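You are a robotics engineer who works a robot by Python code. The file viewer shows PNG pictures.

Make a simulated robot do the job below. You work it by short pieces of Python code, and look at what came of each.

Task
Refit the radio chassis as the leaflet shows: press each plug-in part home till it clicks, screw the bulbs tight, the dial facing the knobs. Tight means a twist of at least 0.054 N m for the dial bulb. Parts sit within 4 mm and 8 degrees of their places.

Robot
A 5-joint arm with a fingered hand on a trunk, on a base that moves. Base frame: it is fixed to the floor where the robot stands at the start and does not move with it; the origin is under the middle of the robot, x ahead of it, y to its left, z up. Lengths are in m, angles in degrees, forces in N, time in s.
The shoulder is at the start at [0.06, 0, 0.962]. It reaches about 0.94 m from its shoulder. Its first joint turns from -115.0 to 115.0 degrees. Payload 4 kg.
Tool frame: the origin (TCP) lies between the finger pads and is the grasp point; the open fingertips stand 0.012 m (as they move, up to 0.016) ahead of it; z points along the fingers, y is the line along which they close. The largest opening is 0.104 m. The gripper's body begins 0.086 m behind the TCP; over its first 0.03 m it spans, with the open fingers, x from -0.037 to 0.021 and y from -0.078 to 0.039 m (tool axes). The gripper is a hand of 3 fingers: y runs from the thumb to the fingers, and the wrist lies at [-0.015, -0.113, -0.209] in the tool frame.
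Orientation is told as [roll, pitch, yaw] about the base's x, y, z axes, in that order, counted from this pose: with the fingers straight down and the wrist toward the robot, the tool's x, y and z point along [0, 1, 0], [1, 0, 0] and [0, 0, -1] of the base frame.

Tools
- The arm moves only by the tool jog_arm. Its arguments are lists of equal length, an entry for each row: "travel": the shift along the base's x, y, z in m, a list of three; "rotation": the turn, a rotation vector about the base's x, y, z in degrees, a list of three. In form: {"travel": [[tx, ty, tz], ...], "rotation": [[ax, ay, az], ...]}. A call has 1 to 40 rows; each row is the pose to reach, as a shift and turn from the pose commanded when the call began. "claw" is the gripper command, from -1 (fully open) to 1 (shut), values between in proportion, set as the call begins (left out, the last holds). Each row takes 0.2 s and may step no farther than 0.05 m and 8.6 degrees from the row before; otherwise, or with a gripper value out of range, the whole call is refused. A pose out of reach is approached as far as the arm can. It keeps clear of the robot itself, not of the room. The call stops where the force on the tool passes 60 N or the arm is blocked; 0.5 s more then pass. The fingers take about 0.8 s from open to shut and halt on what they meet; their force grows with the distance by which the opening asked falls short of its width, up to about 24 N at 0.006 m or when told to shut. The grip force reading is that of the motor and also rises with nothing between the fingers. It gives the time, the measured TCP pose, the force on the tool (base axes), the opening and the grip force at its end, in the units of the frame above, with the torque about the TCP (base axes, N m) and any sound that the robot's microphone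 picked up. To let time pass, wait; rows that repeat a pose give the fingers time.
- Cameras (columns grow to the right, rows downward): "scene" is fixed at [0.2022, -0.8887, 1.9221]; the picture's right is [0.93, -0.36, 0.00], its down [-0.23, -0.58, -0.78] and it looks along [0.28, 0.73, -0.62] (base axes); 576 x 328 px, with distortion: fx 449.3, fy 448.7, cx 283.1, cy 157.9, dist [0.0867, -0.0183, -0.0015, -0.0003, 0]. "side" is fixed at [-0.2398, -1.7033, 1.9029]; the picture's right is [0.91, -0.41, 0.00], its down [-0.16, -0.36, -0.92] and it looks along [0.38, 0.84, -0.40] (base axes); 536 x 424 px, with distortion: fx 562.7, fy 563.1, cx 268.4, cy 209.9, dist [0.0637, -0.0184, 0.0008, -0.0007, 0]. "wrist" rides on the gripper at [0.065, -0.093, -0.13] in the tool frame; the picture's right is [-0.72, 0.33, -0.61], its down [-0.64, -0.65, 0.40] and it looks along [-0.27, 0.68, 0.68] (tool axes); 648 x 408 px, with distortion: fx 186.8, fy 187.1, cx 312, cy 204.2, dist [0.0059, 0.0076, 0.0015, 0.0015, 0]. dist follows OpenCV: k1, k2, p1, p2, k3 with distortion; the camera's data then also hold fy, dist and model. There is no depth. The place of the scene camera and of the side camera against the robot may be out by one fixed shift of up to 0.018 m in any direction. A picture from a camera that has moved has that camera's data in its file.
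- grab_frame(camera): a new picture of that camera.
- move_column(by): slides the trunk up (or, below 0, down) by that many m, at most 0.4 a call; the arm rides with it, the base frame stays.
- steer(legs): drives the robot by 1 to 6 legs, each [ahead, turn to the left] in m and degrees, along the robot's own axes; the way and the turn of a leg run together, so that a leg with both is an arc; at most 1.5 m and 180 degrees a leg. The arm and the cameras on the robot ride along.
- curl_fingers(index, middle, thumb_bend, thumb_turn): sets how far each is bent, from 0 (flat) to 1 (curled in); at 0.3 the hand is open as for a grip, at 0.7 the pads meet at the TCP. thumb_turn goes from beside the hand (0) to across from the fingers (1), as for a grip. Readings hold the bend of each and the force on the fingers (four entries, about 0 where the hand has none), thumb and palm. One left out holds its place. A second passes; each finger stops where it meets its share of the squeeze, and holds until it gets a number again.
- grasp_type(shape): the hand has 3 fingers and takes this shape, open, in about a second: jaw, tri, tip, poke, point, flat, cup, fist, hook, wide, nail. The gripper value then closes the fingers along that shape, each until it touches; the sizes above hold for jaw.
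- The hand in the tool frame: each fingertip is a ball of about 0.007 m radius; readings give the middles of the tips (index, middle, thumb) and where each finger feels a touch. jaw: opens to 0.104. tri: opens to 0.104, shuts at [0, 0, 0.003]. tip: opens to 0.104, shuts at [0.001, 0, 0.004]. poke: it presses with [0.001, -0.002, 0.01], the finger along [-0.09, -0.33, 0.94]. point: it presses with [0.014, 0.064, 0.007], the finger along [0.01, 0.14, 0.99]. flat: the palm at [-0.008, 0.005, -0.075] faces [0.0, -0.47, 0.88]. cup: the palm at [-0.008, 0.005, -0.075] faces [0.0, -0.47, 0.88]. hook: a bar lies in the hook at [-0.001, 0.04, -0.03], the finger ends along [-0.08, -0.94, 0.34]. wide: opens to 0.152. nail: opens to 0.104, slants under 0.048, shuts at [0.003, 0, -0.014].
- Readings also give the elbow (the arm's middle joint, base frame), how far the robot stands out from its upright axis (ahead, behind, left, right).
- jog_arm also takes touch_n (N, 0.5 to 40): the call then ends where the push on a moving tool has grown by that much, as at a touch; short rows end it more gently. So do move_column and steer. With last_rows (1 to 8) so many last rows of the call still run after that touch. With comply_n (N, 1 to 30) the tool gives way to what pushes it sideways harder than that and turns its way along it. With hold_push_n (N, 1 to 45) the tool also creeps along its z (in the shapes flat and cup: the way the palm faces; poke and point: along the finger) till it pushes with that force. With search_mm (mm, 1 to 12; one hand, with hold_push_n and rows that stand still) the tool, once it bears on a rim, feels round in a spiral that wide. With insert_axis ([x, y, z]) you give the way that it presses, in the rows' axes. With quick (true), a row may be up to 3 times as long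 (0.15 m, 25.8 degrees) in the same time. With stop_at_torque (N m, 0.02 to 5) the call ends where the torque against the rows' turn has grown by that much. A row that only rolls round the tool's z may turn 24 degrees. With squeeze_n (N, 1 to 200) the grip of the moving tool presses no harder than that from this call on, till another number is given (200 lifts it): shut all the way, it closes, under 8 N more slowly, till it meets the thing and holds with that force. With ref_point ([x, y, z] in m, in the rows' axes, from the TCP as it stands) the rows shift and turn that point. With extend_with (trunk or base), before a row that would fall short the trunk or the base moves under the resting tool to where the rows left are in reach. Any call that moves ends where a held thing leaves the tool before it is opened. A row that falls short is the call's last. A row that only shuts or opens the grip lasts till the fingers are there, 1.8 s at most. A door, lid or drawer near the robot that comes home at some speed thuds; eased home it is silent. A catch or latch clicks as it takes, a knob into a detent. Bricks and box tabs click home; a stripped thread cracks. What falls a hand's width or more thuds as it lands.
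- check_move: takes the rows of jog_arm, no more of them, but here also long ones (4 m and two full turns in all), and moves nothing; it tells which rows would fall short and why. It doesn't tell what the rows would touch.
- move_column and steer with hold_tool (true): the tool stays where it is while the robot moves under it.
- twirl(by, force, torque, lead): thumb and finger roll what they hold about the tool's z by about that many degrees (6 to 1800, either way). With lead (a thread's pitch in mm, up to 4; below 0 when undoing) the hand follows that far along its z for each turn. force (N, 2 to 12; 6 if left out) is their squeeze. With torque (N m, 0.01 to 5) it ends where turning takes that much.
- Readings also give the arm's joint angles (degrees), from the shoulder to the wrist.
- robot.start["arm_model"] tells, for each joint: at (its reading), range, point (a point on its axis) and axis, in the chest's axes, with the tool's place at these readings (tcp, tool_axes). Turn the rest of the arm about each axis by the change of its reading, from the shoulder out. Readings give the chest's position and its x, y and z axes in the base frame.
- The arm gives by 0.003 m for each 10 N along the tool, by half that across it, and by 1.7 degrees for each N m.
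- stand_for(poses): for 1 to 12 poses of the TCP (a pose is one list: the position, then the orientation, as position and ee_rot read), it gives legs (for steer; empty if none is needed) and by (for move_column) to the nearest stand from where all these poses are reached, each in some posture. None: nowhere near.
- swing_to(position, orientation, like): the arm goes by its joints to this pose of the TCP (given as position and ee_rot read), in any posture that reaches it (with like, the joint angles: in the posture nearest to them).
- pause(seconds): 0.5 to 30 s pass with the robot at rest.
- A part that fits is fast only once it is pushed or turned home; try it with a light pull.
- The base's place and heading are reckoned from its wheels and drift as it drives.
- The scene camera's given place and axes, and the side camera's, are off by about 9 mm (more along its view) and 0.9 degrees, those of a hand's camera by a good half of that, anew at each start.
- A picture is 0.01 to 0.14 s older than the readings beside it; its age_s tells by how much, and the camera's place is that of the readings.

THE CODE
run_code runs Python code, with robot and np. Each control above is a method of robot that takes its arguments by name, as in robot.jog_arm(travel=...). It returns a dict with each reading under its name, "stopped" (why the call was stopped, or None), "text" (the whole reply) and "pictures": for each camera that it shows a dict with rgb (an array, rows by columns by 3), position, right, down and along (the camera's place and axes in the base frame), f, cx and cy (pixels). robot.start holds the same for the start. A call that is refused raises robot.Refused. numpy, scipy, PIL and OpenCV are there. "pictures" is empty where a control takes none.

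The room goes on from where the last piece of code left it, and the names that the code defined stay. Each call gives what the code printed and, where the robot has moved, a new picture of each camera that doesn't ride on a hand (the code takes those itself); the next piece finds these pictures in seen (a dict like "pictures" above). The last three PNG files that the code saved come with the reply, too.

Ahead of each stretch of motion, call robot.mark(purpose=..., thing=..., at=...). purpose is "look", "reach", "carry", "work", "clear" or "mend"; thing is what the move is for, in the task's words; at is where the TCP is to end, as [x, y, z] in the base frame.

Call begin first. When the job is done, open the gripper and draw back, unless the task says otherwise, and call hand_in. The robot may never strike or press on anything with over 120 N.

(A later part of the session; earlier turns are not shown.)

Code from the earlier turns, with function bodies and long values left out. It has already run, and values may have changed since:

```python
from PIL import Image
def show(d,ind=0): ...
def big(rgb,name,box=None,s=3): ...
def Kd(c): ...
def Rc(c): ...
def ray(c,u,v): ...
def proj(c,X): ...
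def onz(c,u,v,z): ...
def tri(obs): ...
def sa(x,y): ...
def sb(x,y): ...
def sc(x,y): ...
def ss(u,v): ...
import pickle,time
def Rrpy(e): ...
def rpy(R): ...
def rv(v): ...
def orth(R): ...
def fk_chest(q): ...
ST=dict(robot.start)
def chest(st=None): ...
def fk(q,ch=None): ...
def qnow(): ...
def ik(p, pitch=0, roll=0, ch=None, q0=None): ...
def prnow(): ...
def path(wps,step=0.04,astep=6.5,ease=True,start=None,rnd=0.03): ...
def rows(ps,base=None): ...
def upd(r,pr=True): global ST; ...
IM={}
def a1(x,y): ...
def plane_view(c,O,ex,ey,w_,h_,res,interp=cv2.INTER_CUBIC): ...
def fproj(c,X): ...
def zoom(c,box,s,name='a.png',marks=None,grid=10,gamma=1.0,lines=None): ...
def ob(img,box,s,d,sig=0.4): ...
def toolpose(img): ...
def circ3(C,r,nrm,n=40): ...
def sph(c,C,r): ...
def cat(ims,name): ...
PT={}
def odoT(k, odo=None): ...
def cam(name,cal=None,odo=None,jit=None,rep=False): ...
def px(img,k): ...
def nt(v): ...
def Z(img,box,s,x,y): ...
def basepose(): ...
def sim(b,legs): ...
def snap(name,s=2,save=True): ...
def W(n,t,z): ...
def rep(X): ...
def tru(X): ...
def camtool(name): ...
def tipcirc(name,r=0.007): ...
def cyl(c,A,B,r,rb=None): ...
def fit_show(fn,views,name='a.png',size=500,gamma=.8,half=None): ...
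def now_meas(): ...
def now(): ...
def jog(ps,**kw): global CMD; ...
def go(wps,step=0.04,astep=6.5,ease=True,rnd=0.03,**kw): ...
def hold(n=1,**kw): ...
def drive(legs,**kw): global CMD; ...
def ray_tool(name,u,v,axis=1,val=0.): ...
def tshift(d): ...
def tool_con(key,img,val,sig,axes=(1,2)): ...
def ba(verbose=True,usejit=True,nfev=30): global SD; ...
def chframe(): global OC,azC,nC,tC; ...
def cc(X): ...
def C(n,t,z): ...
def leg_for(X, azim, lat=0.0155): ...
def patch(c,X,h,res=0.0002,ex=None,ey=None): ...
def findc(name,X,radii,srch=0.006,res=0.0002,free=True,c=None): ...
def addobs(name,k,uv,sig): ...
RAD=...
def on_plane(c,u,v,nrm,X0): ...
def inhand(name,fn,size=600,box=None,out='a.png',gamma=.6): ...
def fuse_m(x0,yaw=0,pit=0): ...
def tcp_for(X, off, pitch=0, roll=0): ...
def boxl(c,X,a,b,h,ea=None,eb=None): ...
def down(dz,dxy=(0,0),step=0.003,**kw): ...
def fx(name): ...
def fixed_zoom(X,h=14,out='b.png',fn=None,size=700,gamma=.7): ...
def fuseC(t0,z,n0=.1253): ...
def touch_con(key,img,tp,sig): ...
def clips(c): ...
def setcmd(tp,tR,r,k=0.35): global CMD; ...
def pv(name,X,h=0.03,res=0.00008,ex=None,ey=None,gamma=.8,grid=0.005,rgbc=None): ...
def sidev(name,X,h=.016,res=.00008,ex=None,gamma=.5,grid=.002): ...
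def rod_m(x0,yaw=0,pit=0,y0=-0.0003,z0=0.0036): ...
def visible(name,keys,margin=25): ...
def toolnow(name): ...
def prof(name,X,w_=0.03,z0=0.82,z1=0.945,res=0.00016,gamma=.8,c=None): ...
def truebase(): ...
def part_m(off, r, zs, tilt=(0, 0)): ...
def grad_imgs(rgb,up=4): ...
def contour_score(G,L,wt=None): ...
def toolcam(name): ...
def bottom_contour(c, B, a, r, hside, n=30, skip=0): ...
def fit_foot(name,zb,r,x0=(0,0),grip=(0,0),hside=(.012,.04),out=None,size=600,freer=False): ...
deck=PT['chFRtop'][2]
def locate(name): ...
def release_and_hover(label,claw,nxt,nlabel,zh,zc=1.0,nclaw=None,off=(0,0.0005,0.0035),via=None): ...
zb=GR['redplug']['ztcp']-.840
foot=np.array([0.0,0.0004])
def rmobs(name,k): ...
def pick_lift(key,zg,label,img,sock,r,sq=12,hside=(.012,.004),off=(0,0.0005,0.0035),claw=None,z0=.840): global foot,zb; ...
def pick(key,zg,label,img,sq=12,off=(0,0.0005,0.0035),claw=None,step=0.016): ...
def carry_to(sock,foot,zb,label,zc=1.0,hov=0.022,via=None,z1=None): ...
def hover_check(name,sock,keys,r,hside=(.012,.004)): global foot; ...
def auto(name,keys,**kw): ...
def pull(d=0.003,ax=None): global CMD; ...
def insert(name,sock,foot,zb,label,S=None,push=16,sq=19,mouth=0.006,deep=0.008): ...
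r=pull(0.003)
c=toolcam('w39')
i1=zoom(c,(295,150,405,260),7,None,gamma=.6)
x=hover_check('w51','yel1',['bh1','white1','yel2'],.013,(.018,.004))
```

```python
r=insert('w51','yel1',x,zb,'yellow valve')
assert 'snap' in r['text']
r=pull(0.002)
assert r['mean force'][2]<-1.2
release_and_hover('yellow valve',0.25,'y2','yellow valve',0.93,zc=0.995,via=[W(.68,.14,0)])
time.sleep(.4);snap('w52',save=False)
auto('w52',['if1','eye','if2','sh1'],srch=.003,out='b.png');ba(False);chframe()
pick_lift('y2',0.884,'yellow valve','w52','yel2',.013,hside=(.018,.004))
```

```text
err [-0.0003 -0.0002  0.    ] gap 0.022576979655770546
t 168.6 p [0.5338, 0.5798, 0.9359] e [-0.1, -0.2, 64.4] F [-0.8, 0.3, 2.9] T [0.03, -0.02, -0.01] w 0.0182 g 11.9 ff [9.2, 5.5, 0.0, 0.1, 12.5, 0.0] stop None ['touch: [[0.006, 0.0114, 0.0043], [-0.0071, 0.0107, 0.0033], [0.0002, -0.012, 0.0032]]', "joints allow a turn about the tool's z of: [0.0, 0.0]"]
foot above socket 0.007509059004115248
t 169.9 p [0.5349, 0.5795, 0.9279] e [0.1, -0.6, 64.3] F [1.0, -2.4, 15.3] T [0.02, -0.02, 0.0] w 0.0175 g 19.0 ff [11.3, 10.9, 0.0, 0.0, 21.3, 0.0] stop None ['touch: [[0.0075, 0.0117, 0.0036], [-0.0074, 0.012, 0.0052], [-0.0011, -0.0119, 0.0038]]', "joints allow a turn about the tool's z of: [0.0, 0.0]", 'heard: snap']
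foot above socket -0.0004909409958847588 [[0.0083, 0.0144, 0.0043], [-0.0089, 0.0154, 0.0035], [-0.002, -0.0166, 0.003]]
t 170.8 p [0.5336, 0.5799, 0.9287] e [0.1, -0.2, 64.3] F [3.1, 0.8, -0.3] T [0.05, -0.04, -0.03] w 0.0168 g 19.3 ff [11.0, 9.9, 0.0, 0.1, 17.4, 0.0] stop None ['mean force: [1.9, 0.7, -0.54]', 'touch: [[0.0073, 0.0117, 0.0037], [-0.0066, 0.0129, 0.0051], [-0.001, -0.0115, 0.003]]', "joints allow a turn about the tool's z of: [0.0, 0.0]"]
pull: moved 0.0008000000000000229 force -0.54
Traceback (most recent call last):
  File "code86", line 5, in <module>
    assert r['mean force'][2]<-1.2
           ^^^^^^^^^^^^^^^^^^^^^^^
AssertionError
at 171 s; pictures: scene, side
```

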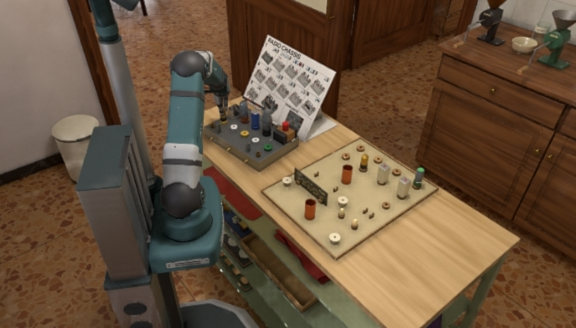

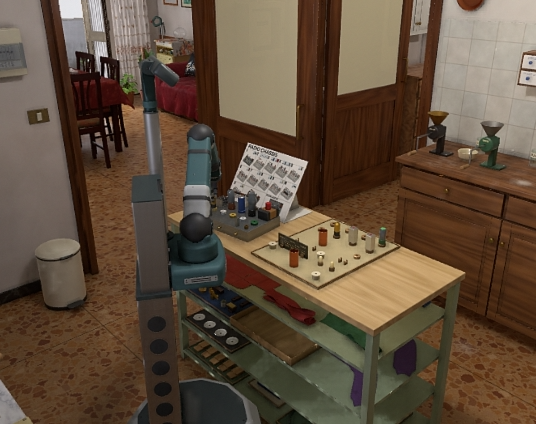

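```python
r=pull(0.002)
assert r['mean force'][2]<-1.2
release_and_hover('yellow valve',0.25,'y2','yellow valve',0.93,zc=0.995,via=[W(.68,.14,0)])
time.sleep(.4);snap('w52',save=False)
auto('w52',['if1','eye','if2','sh1'],srch=.003,out='b.png');ba(False);chframe()
pick_lift('y2',0.884,'yellow valve','w52','yel2',.013,hside=(.018,.004))
```

```text
t 171.7 p [0.5344, 0.5803, 0.9296] e [0.1, 0.0, 64.4] F [0.5, -0.8, -5.3] T [0.05, -0.01, 0.06] w 0.0165 g 18.9 ff [10.3, 8.5, 0.0, 0.1, 16.8, 0.0] stop None ['mean force: [1.22, -0.03, -4.96]', 'touch: [[0.0075, 0.0118, 0.0038], [-0.0079, 0.0113, 0.0043], [-0.0015, -0.0121, 0.0028]]', "joints allow a turn about the tool's z of: [0.0, 0.0]"]
pull: moved 0.0009000000000000119 force -4.96
t 173.8 p [0.5344, 0.5801, 0.9297] e [0.1, -0.1, 64.4] F [0.3, 0.4, 0.3] T [-0.01, 0.01, -0.03] w 0.0375 g 0.1 ff [0.0, 0.0, 0.0, 0.0, 0.0, 0.0] stop None ['mean force: [0.44, 0.01, -0.83]', "joints allow a turn about the tool's z of: [0.0, 0.0]"]
t 178.2 p [0.9441, 0.157, 0.9345] e [-0.2, 0.1, 12.4] F [0.1, -1.2, -0.6] T [-0.01, 0.0, 0.05] w 0.0375 g 0.1 ff [0.0, 0.0, 0.0, 0.1, 0.0, 0.0] stop None ["joints allow a turn about the tool's z of: [0.0, 0.0]"]
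if1 d(mm) [ 0.4 -0.6] r [3.4] [354.4 282.2]
eye d(mm) [ 1.2 -0.4] r [10.7] [397.9 258.9]
if2 d(mm) [ 0.7 -0.5] r [3.4] [399.  312.4]
sh1 d(mm) [ 0.1 -2.8] r [17. 17.] [257.2 355.9]
corr [-0.0001  0.0002  0.0007]
t 179.5 p [0.9448, 0.159, 0.8874] e [-0.2, 0.1, 12.5] F [-0.4, 0.2, -0.5] T [-0.02, 0.03, 0.04] w 0.0375 g 0.1 ff [0.1, 0.0, 0.1, 0.1, 0.1, 0.0] stop None ["joints allow a turn about the tool's z of: [0.0, 0.0]"]
t 181.2 p [0.9448, 0.1589, 0.8874] e [-0.2, 0.1, 12.5] F [-0.2, 0.1, 0.2] T [0.0, 0.03, -0.05] w 0.0178 g 12.3 ff [5.5, 5.6, 0.0, 0.0, 11.6, 0.0] stop None ['mean force: [-0.19, -0.05, 0.02]', 'touch: [[0.0074, 0.0118, 0.0047], [-0.0066, 0.0132, 0.0034], [0.0004, -0.0113, 0.0034]]', "joints allow a turn about the tool's z of: [0.0, 0.0]"]
[[0.0087, 0.0154, 0.0039], [-0.0094, 0.0185, 0.0043], [0.0002, -0.0159, 0.0034]]
{'top': array([ 0.0006, -0.    , -0.0162]), 'ztcp': np.float64(0.8872682636836297)}
t 182.4 p [0.9443, 0.1578, 0.9175] e [0.1, 0.0, 12.1] F [-0.2, -0.7, 0.1] T [0.02, 0.0, -0.02] w 0.0176 g 11.6 ff [5.7, 5.7, 0.1, 0.0, 11.6, 0.1] stop None ['touch: [[0.0072, 0.0119, 0.0032], [-0.0071, 0.0126, 0.0021], [0.0, -0.0109, 0.0033]]', "joints allow a turn about the tool's z of: [0.0, 0.0]"]
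foot [-0.0008 -0.0011  0.0131] [-0.0023  0.0024  0.0132]
at 182 s; pictures: scene, side, b.png, a.png
```

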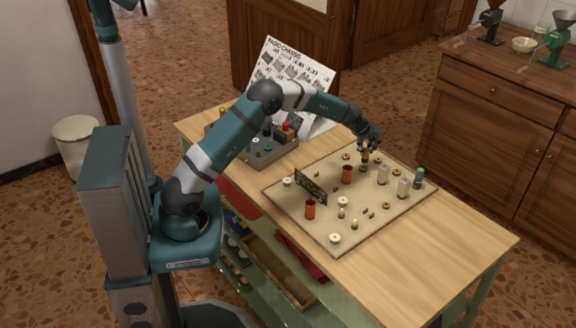

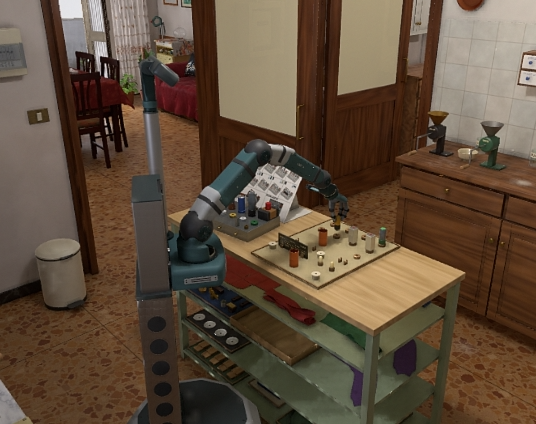

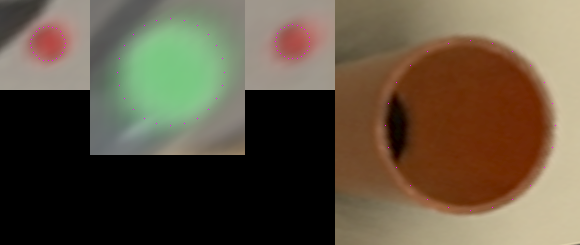

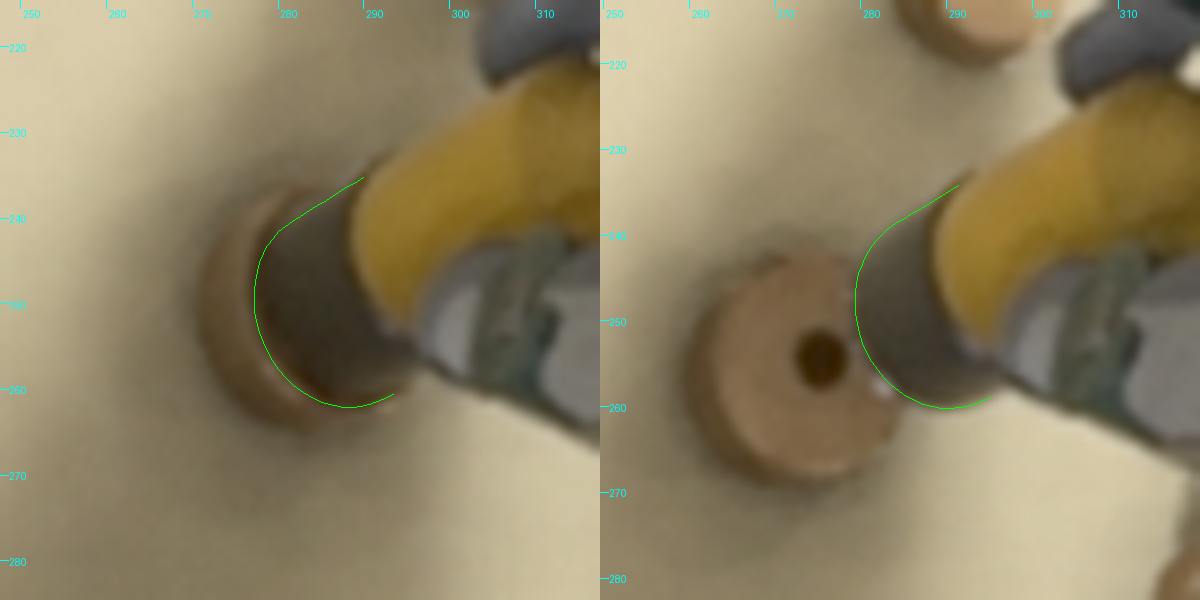

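```python
carry_to('yel2',foot,zb,'yellow valve',zc=1.0,z1=0.985,via=[W(.69,.12,0)])
x=hover_check('w53','yel2',['bh1','white1','white2','green'],.013,(.018,.004))
```

```text
t 186.4 p [0.5819, 0.4666, 0.95] e [0.4, -0.1, 54.4] F [-0.1, -0.1, -0.3] T [0.01, 0.01, -0.02] w 0.018 g 11.3 ff [7.0, 5.7, 0.1, 0.0, 11.7, 0.0] stop None ['touch: [[0.0075, 0.0122, 0.0051], [-0.0073, 0.0132, 0.003], [0.0009, -0.01, 0.0035]]', "joints allow a turn about the tool's z of: [0.0, 0.0]"]
bh1 d(mm) [-0.1  0.2] r [4.4 8.9] [192.7 162.3]
white1 d(mm) [-0.3  0.1] r [ 3.8 14. ] [260.1 208. ]
white2 d(mm) [-0.5  0.1] r [ 3.6 13.8] [305.3 299.9]
green d(mm) [-0.5  0.2] r [ 3.5 17. ] [333.1 350. ]
foot [-0.0015  0.0024  0.013 ] socket [-0.0039  0.0039  0.0682] cmd-meas [-0.001   0.0011 -0.0007]
at 186 s; pictures: scene, side, b.png, a.png
```

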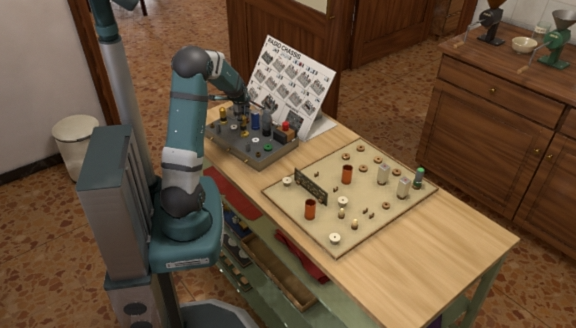

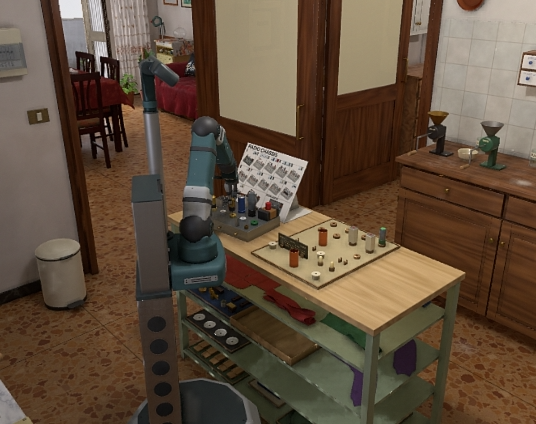

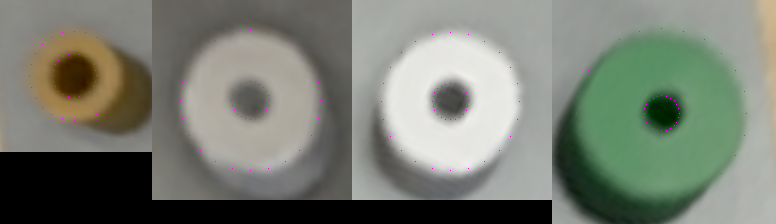

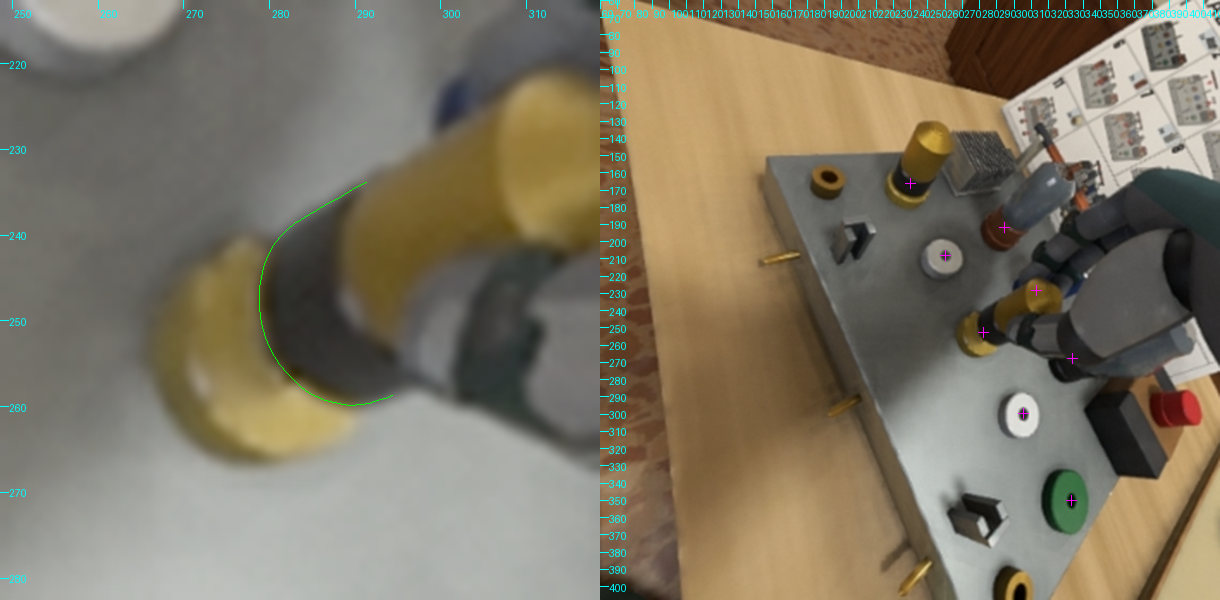

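```python
r=insert('w53','yel2',x,zb,'yellow valve')
assert 'snap' in r['text']
r=pull(0.0033)
assert r['mean force'][2]<-1.2
release_and_hover('yellow valve',0.3,'sh1','shield',0.925,zc=0.99,via=[W(.68,.14,0)])
time.sleep(.4);snap('w54',save=False)
RAD['sh1']=RAD['sh2']=(.0158,.0176)
auto('w54',['if1','sh1','knob2','knob1'],srch=.003,out='b.png');big(IM['w54']['rgb'],'a.png',None,2)
```

```text
err [ 0.002  -0.0004  0.    ] gap 0.02097497621892977
t 187.8 p [0.5839, 0.4667, 0.9368] e [0.3, -0.2, 54.4] F [-0.1, -1.2, 2.4] T [0.02, 0.0, -0.02] w 0.0179 g 12.5 ff [7.2, 6.5, 0.0, 0.0, 12.0, 0.0] stop None ['touch: [[0.0069, 0.0116, 0.0044], [-0.0067, 0.0134, 0.0033], [0.0007, -0.0105, 0.002]]', "joints allow a turn about the tool's z of: [0.0, 0.0]"]
foot above socket 0.007974271925916154
t 189.2 p [0.5844, 0.4673, 0.9269] e [0.2, -0.3, 54.4] F [-0.6, -1.4, 10.8] T [0.03, -0.07, 0.03] w 0.0185 g 19.0 ff [9.5, 9.1, 0.0, 0.0, 19.7, 0.1] stop None ['touch: [[0.0073, 0.0115, 0.0028], [-0.007, 0.0134, 0.0024], [-0.0006, -0.0103, 0.0034]]', "joints allow a turn about the tool's z of: [0.0, 0.0]", 'heard: snap']
foot above socket -0.0019257280740838656 [[0.0093, 0.0149, 0.0041], [-0.0092, 0.0169, 0.004], [0.0007, -0.0159, 0.003]]
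t 190.0 p [0.5845, 0.4658, 0.9283] e [0.2, -0.1, 54.4] F [0.4, 0.1, -2.7] T [0.0, -0.02, -0.01] w 0.0182 g 18.9 ff [9.1, 8.2, 0.1, 0.0, 17.2, 0.0] stop None ['mean force: [0.6, 0.53, -2.85]', 'touch: [[0.007, 0.0121, 0.0026], [-0.0064, 0.0133, 0.0029], [0.0003, -0.0108, 0.0034]]', "joints allow a turn about the tool's z of: [0.0, 0.0]"]
pull: moved 0.0014000000000000679 force -2.85
t 191.0 p [0.5849, 0.4658, 0.9298] e [0.2, -0.1, 54.4] F [-0.3, 0.0, 0.1] T [-0.02, -0.01, 0.0] w 0.0347 g 0.0 ff [0.0, 0.0, 0.1, 0.0, 0.0, 0.1] stop None ['mean force: [-0.05, 0.12, -1.47]', "joints allow a turn about the tool's z of: [0.0, 0.0]"]
t 194.4 p [0.8566, 0.1234, 0.9284] e [-0.1, 0.1, 11.0] F [0.1, 0.4, 0.1] T [-0.01, 0.03, -0.01] w 0.0347 g 0.1 ff [0.0, 0.0, 0.0, 0.0, 0.0, 0.0] stop None ["joints allow a turn about the tool's z of: [0.0, 0.0]"]
if1 d(mm) [2.9 2.9] r [2.7] [360.1 214.5]
sh1 d(mm) [-1.2  2.3] r [16.2 16.2] [293.  245.3]
knob2 d(mm) [-1.8  1. ] r [ 2.6 17.1] [298.4 366.9]
at 194 s; pictures: scene, side, b.png, a.png
```

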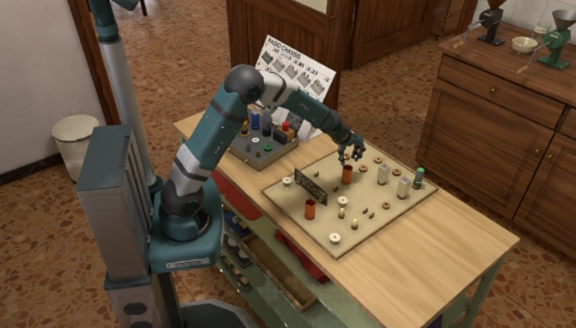

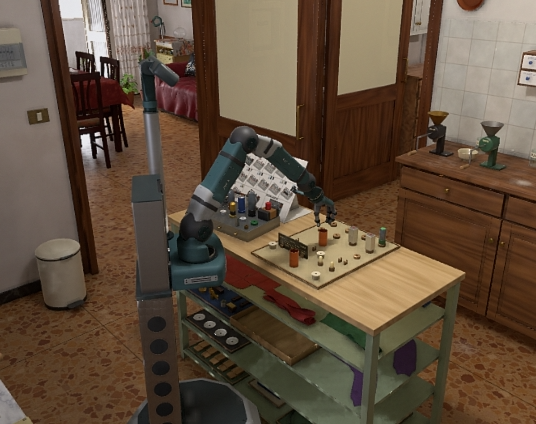

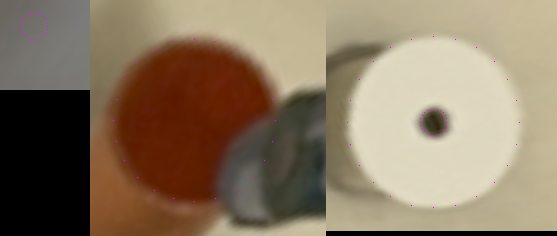

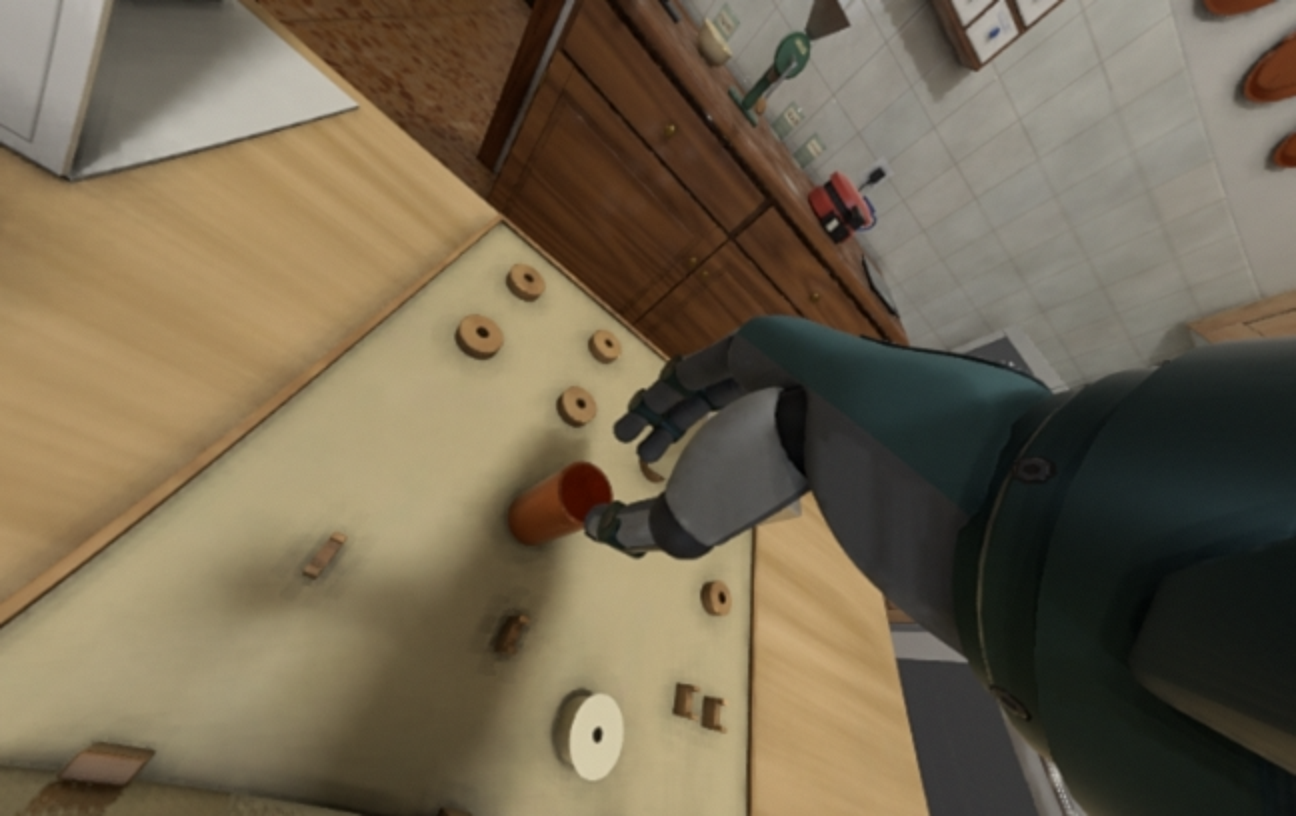

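```python
rmobs('w54','if1');RAD['sh1']=RAD['sh2']=(.0162,)
for n in('w3','w4','w25','w52','w54'): auto(n,['sh1'],srch=.003,out=None,sig=.35)
ba();chframe();print(nt(PT['sh1']))
tray=0.826
go([now()[0]-[0,0,.004]],claw=0.0)
pick_lift('sh1',0.880,'shield','w54','yel1',.0175,sq=10,hside=(.03,.004),z0=tray)
```

```text
sh1 d(mm) [-0. -1.] r [15.7] [71.  89.9]
sh1 d(mm) [-0.5 -1. ] r [15.5] [212.9  69.4]
sh1 d(mm) [-0.5  1.3] r [15.4] [346.3 296.8]
sh1 d(mm) [-0.2  0.9] r [15.9] [256.  355.4]
sh1 d(mm) [-1.2  2.3] r [16.2] [293.  245.3]
cost 111.9 807 366 wrist [-0.0027  0.001  -0.0104 -0.0953 -0.2179  0.2232] [0.0007 0.0007 0.001  0.0833 0.0696 0.0642]
odo [-0.0055  0.0029  0.4364] [0.0008 0.0009 0.0873]
[ 0.8514 -0.1208  0.8941]
t 195.1 p [0.8539, 0.1241, 0.9261] e [-0.1, 0.1, 11.0] F [0.6, 0.1, -0.1] T [0.01, 0.01, 0.0] w 0.0494 g 0.0 ff [0.0, 0.0, 0.0, 0.0, 0.0, 0.0] stop None ["joints allow a turn about the tool's z of: [0.0, 0.0]"]
corr [-0.0007  0.0001 -0.0036]
t 196.6 p [0.8551, 0.1239, 0.8812] e [-0.1, 0.0, 11.0] F [-0.2, 0.1, 0.2] T [-0.02, 0.0, -0.02] w 0.0497 g 0.0 ff [0.0, 0.0, 0.0, 0.0, 0.0, 0.1] stop None ["joints allow a turn about the tool's z of: [0.0, 0.0]"]
t 198.9 p [0.8554, 0.1236, 0.8814] e [-0.1, 0.1, 11.0] F [0.7, 0.1, -0.7] T [0.01, -0.02, -0.03] w 0.0 g 10.2 ff [0.0, 0.0, 0.0, 0.0, 0.0, 0.0] stop None ['mean force: [-0.06, 0.06, 0.02]', "joints allow a turn about the tool's z of: [0.0, 0.0]"]
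[[0.0087, 0.0048, 0.0039], [-0.0087, 0.0047, 0.004], [0.0, -0.0042, 0.0033]]
{'top': array([-0.0001,  0.0006, -0.0126]), 'ztcp': np.float64(0.8814349999157518)}
t 200.0 p [0.8555, 0.1246, 0.9107] e [-0.1, 0.0, 11.0] F [0.3, 0.1, -0.7] T [-0.01, 0.01, -0.03] w 0.0 g 9.8 ff [0.0, 0.0, 0.0, 0.0, 0.1, 0.0] stop None ["joints allow a turn about the tool's z of: [0.0, 0.0]"]
foot [ 0.0049 -0.0022  0.0169] [ 0.0034 -0.0007  0.0175]
at 200 s; pictures: scene, side, a.png
```

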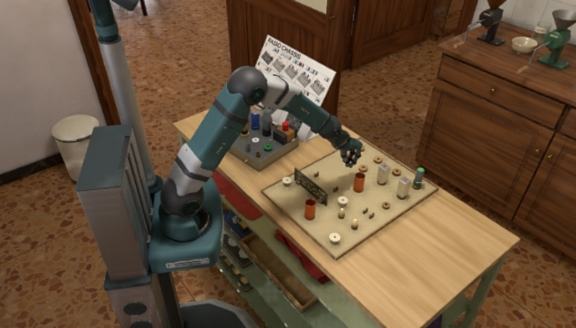

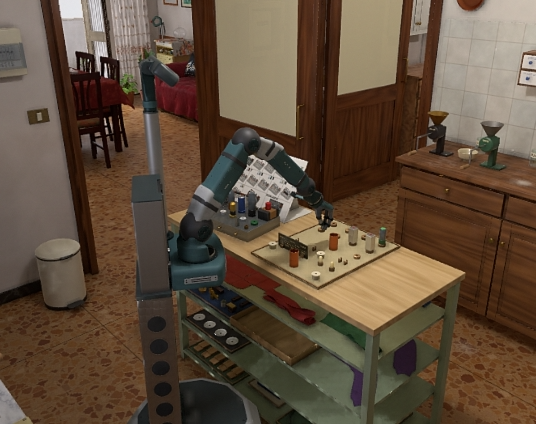

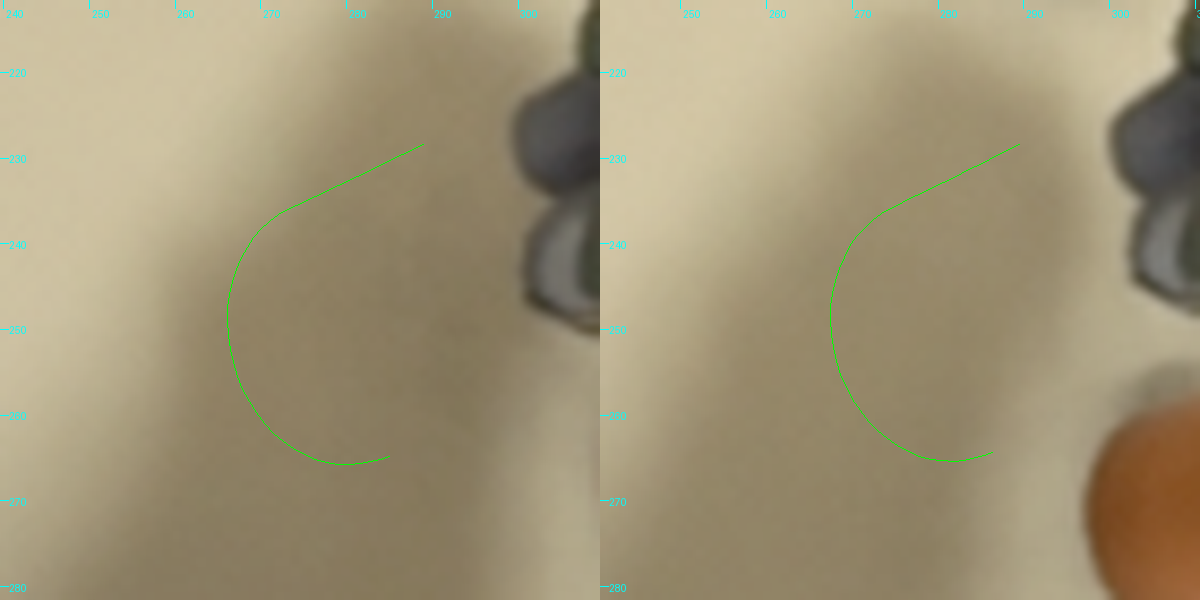

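```python
cat([zoom(cam('g_sh1'),(240,170,440,370),4,None,gamma=.7),zoom(cam('l_sh1'),(240,170,440,370),4,None,gamma=.7)],'a.png')
fixed_zoom(W(.85,-.16,.87),h=22)
```

```text
at 200 s; pictures: a.png, b.png
```

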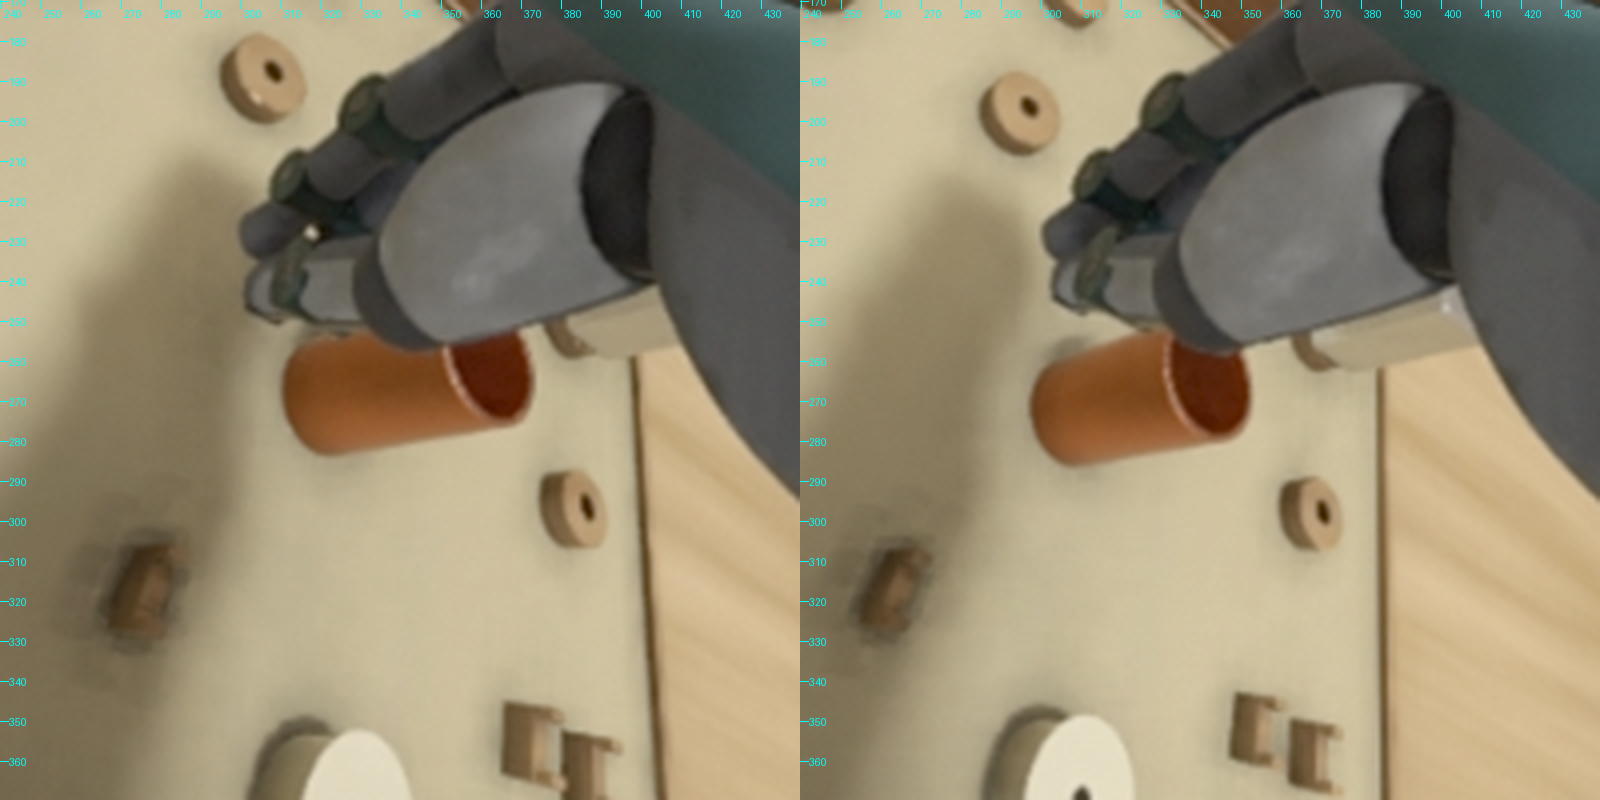

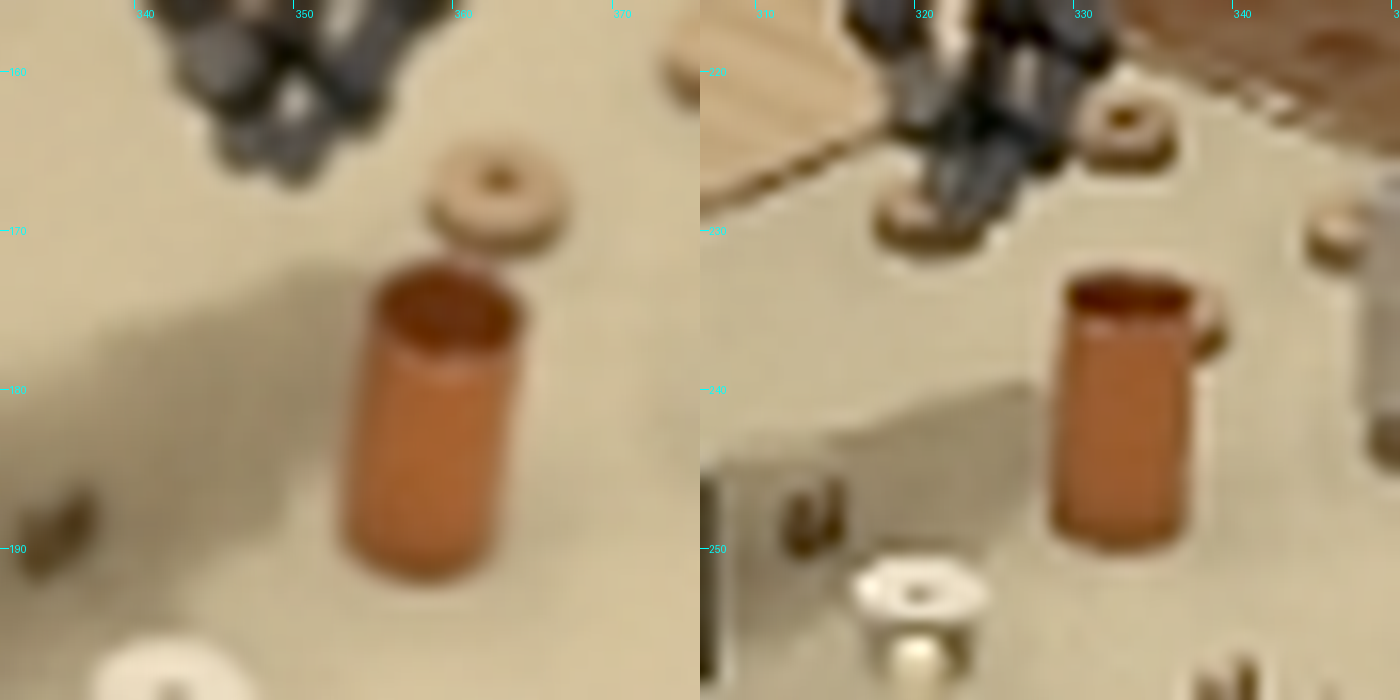

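```python
X0=onz(cam('l_sh1'),341.5,264.5,.894);Y,uv,rr,I=findc('l_sh1',X0,(.0162,),.003);Y2,uv2,rr2,I2=findc('g_sh1',Y,(.0162,),.003);print(nt(Y),nt(Y2),rr,rr2)
PT['sh1b']=(Y+Y2)/2;RAD['sh1b']=(.0162,)
h=tcp_for(PT['sh1b']+[0,0,.02],[0,.0005,.0035]);robot.mark(purpose='mend',thing='shield',at=(h-[0,0,.034]).tolist())
p,R=now();go([p+[0,0,.008]+(h-p)*.2,h],step=0.018,claw=0.0);time.sleep(.4)
snap('w55',save=False);Y3,_,_,I3=findc('w55',PT['sh1b'],(.0162,),.003);p,R=camtool('w55');print(nt(Y3),R.T@(Y3-p));cat([I,I2,I3],'b.png')
```

```text
[ 0.8565 -0.1779  0.894 ] [ 0.8547 -0.1772  0.894 ] [0.0158] [0.0147]
t 201.5 p [0.8761, 0.0705, 0.9183] e [0.0, -0.1, 5.7] F [-0.1, 0.5, -0.4] T [0.05, 0.01, -0.01] w 0.0518 g 0.1 ff [0.0, 0.1, 0.1, 0.0, 0.1, 0.0] stop None ["joints allow a turn about the tool's z of: [0.0, 0.0]"]
[ 0.8559 -0.1781  0.894 ] [-0.0003  0.0017  0.0233]
at 201 s; pictures: scene, side, b.png
```

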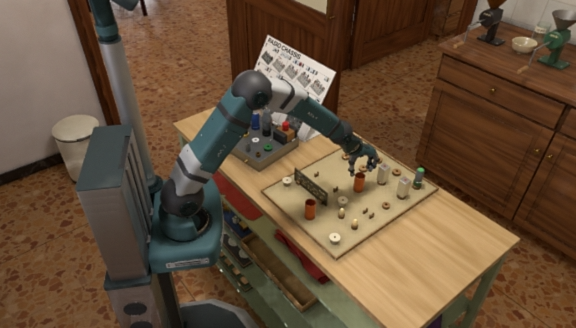

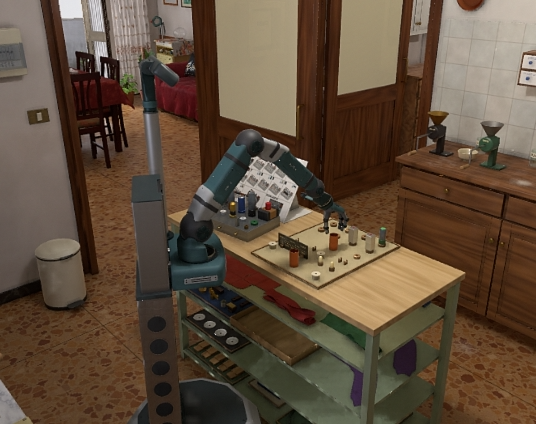

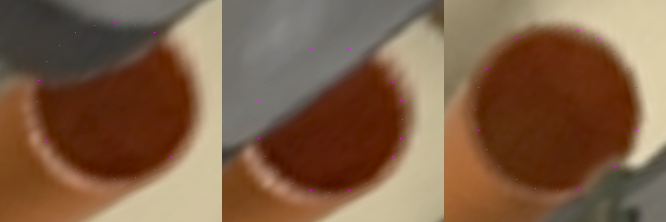

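```python
PT['sh1b']=Y3
g=tcp_for(np.r_[Y3[:2],.878],[0,.0005,.0035]);go([g],step=0.014,claw=0.15);print(ST['fingertips'])
r=hold(3,claw=0.44,squeeze_n=5);print(ST['fingertips'])
snap('g_sh1b',save=False);zoom(cam('g_sh1b'),(250,185,370,295),7,'a.png',gamma=.7);
```

```text
t 202.6 p [0.8766, 0.0704, 0.882] e [-0.1, -0.1, 5.7] F [0.2, -0.5, 0.3] T [0.01, -0.04, -0.01] w 0.0436 g 0.0 ff [0.1, 0.0, 0.0, 0.0, 0.1, 0.0] stop None ["joints allow a turn about the tool's z of: [0.0, 0.0]"]
[[0.0084, 0.0289, 0.0035], [-0.0093, 0.0288, 0.0044], [-0.0001, -0.0298, 0.0029]]
t 203.7 p [0.8766, 0.0704, 0.882] e [-0.1, -0.1, 5.7] F [-0.2, 0.2, 0.8] T [-0.04, 0.0, -0.03] w 0.0324 g 3.7 ff [1.8, 1.2, 0.0, 0.1, 2.9, 0.0] stop None ['mean force: [0.07, 0.02, 0.03]', 'touch: [[0.0063, 0.0164, 0.0038], [-0.0052, 0.0164, 0.0028], [-0.0014, -0.0173, 0.003]]', "joints allow a turn about the tool's z of: [0.0, 0.0]"]
[[0.0092, 0.0217, 0.0042], [-0.0085, 0.0218, 0.0033], [0.0003, -0.0236, 0.0027]]
at 204 s; pictures: scene, side, a.png
```

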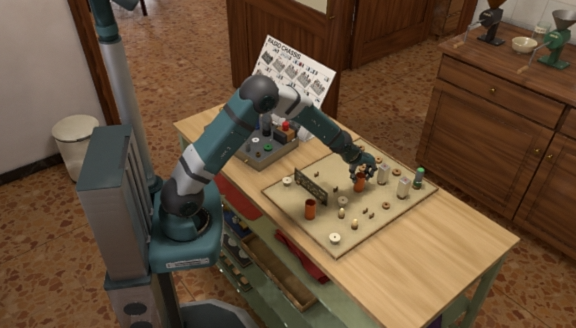

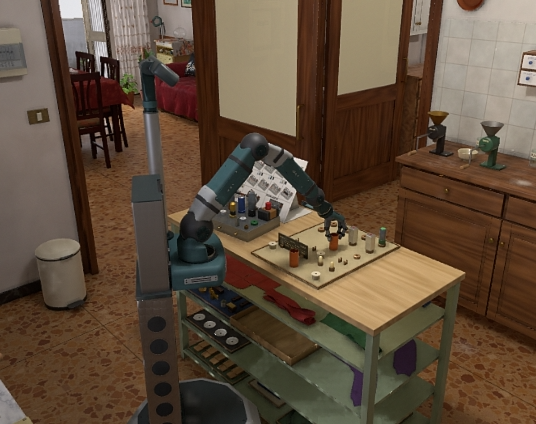

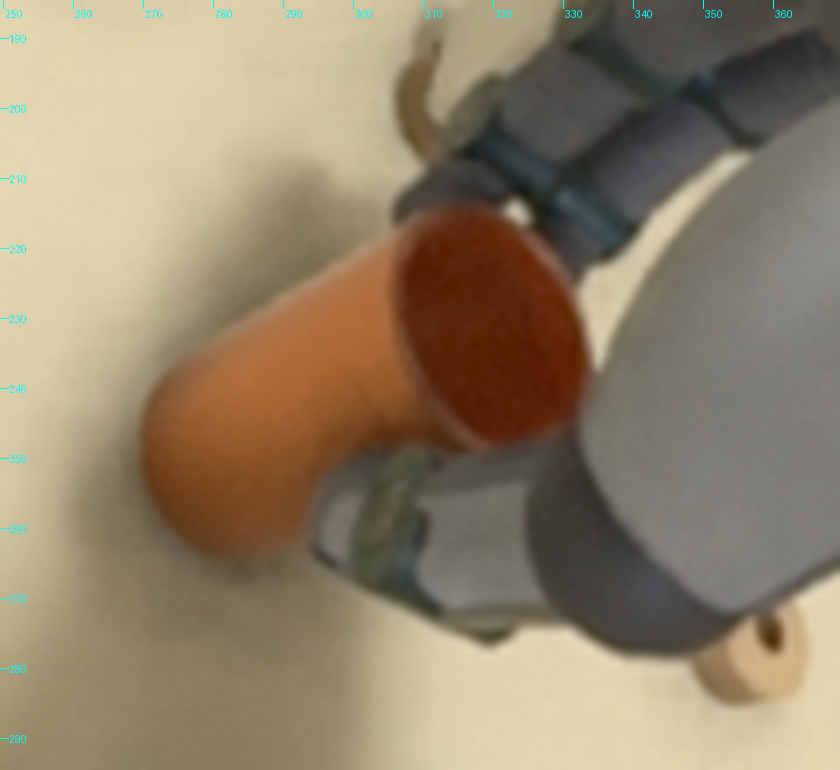

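```python
zb=0.882-tray
p,R=now();robot.mark(purpose='carry',thing='shield',at=rep(np.r_[PT['yel1'][:2],deck+zb]).tolist())
go([p+[0,0,.035]],step=0.015);time.sleep(.5);snap('l_sh1b',save=False);print(ST['fingertips'])
x1,i1=fit_foot('g_sh1b',zb,.0175,hside=(.04,.004));x2,i2=fit_foot('l_sh1b',zb,.0175,hside=(.04,.004));print(x1,x2);cat([i1,i2],'a.png')
RAD['shT']=(.0162,)
def fit_top(name,z,r,x0=(0,0)):
    c=toolcam(name);Y,uv,rr,I=findc(name,np.array([x0[0],x0[1],z]),(r,),.003,c=c);return Y,rr
print(fit_top('g_sh1b',-.012,.0162),fit_top('l_sh1b',-.012,.0162))
```

```text
t 204.9 p [0.8775, 0.0704, 0.9146] e [0.3, 0.1, 5.1] F [0.3, 0.3, 0.1] T [-0.03, 0.01, 0.0] w 0.0325 g 3.2 ff [1.7, 1.2, 0.0, 0.0, 2.7, 0.1] stop None ['touch: [[0.0067, 0.0166, 0.0036], [-0.0049, 0.0165, 0.0033], [-0.0004, -0.0175, 0.0033]]', "joints allow a turn about the tool's z of: [0.0, 0.0]"]
[[0.0092, 0.0217, 0.0042], [-0.0094, 0.0215, 0.0031], [0.0003, -0.0236, 0.0027]]
[0.0014 0.0018 0.0176] [0.0002 0.0022 0.0173]
(array([ 0.001 ,  0.0029, -0.012 ]), array([0.0162])) (array([ 0.0012,  0.0026, -0.012 ]), array([0.0159]))
at 205 s; pictures: scene, side, a.png
```

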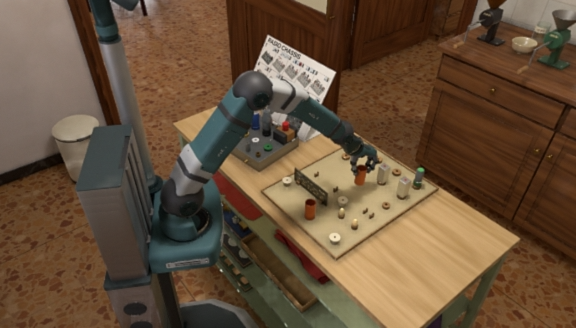

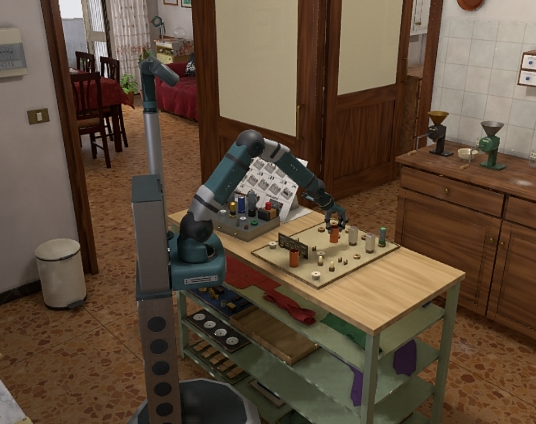

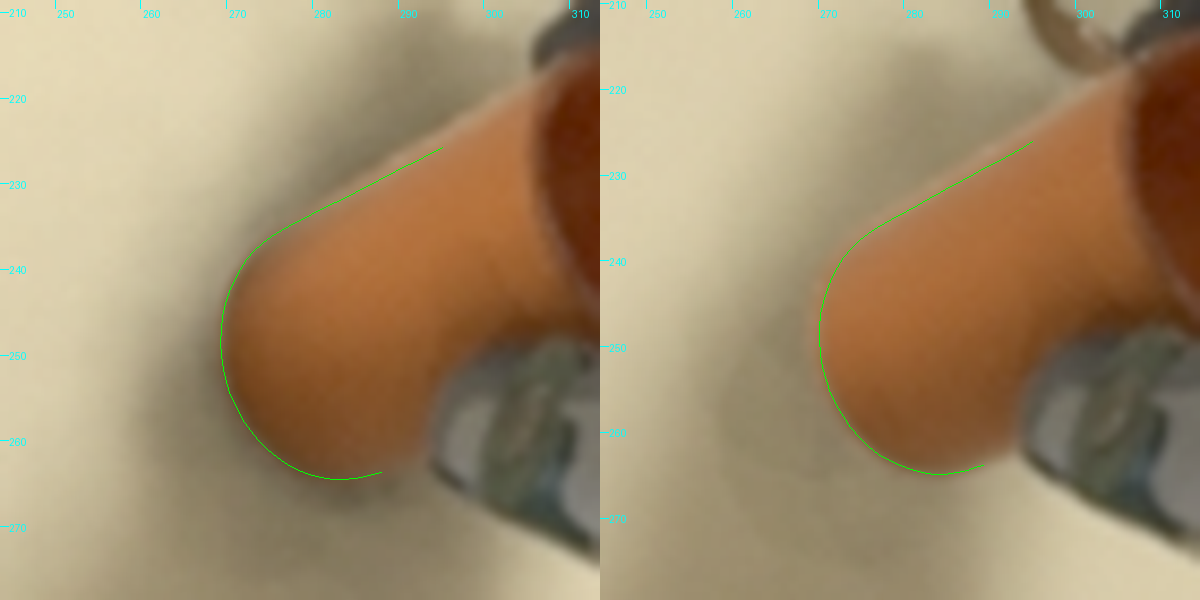

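```python
import inspect
print(now())
print({k:np.round(v,4).tolist() for k,v in PT.items()})
```

```text
(array([0.8768, 0.0704, 0.9161]), array([[-0.0936,  0.9956, -0.0009],
       [ 0.9956,  0.0936,  0.0018],
       [ 0.0019, -0.0007, -1.    ]]))
{'brown': [0.6078, 0.565, 0.8811], 'blue': [0.6341, 0.5087, 0.8811], 'black': [0.6612, 0.4506, 0.8812], 'red': [0.7205, 0.4018, 0.9218], 'white1': [0.5512, 0.5298, 0.8812], 'yel2': [0.5775, 0.4733, 0.8815], 'white2': [0.6036, 0.4171, 0.8813], 'green': [0.6343, 0.3606, 0.8813], 'knob2': [0.784, 0.0327, 0.8494], 'sh2': [0.6569, 0.0217, 0.894], 'sh1': [0.8497, 0.1319, 0.8941], 'dialTR': [0.73, 0.0447, 0.8868], 'dialBR': [0.7299, 0.0447, 0.8288], 'rodR': [0.7949, 0.085, 0.8449], 'redplug': [0.9159, -0.0286, 0.8568], 'bulb1': [0.754, -0.0171, 0.8653], 'bulb2': [0.7723, -0.0744, 0.8652], 'yel1': [0.5251, 0.5859, 0.8812], 'chFRtop': [0.5756, 0.2994, 0.8696], 'chFRbot': [0.5756, 0.2996, 0.8227], 'chFLtop': [0.442, 0.5859, 0.8695], 'trayFL': [0.5487, 0.1955, 0.8254], 'leafTR': [0.9453, 0.4533, 1.0847], 'bh1': [0.4735, 0.5732, 0.8833], 'bh2': [0.5855, 0.334, 0.8835], 'shaft1': [0.451, 0.5263, 0.8479], 'shaft2': [0.4926, 0.4362, 0.8479], 'shaft3': [0.5364, 0.3457, 0.8479], 'knob1': [0.6449, 0.1929, 0.8493], 'knob3': [0.6865, -0.1029, 0.8494], 'dialTL': [0.6804, 0.2047, 0.8868], 'if1': [0.9651, 0.0808, 0.9064], 'if2': [0.992, -0.0053, 0.9063], 'eye': [1.0684, 0.0189, 0.9079], 'cap': [1.041, 0.1051, 0.904], 'trayFR': [0.6605, -0.1661, 0.8254], 'trayBR': [1.1419, -0.0138, 0.8254], 'fuse': [0.8404, -0.0418, 0.8432], 'hNL': [0.829, -0.0308, 0.8466], 'hFL': [0.8443, -0.0261, 0.844], 'rodL': [0.756, 0.2112, 0.8446], 'pLN': [0.632, 0.6454, 0.9244], 'pLF': [0.6447, 0.6516, 0.9244], 'pRN': [0.6742, 0.5539, 0.9246], 'pRF': [0.6874, 0.5601, 0.9246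], 'tubeK': [0.9879, 0.2772, 0.9445], 'tubeB': [1.0155, 0.1909, 0.9233], 'y1': [0.9118, 0.2534, 0.9035], 'y2': [0.9376, 0.167, 0.9035], 'sh1b': [0.8707, 0.0784, 0.894]}
at 205 s; pictures: none, as the robot has not moved
```

```python
snap('w56',s=2)
c=robot.grab_frame(camera='scene')['pictures']['scene'];big(c['rgb'],'s.png',None,2.5)
```

```text
at 205 s; pictures: w56.png, s.png
```

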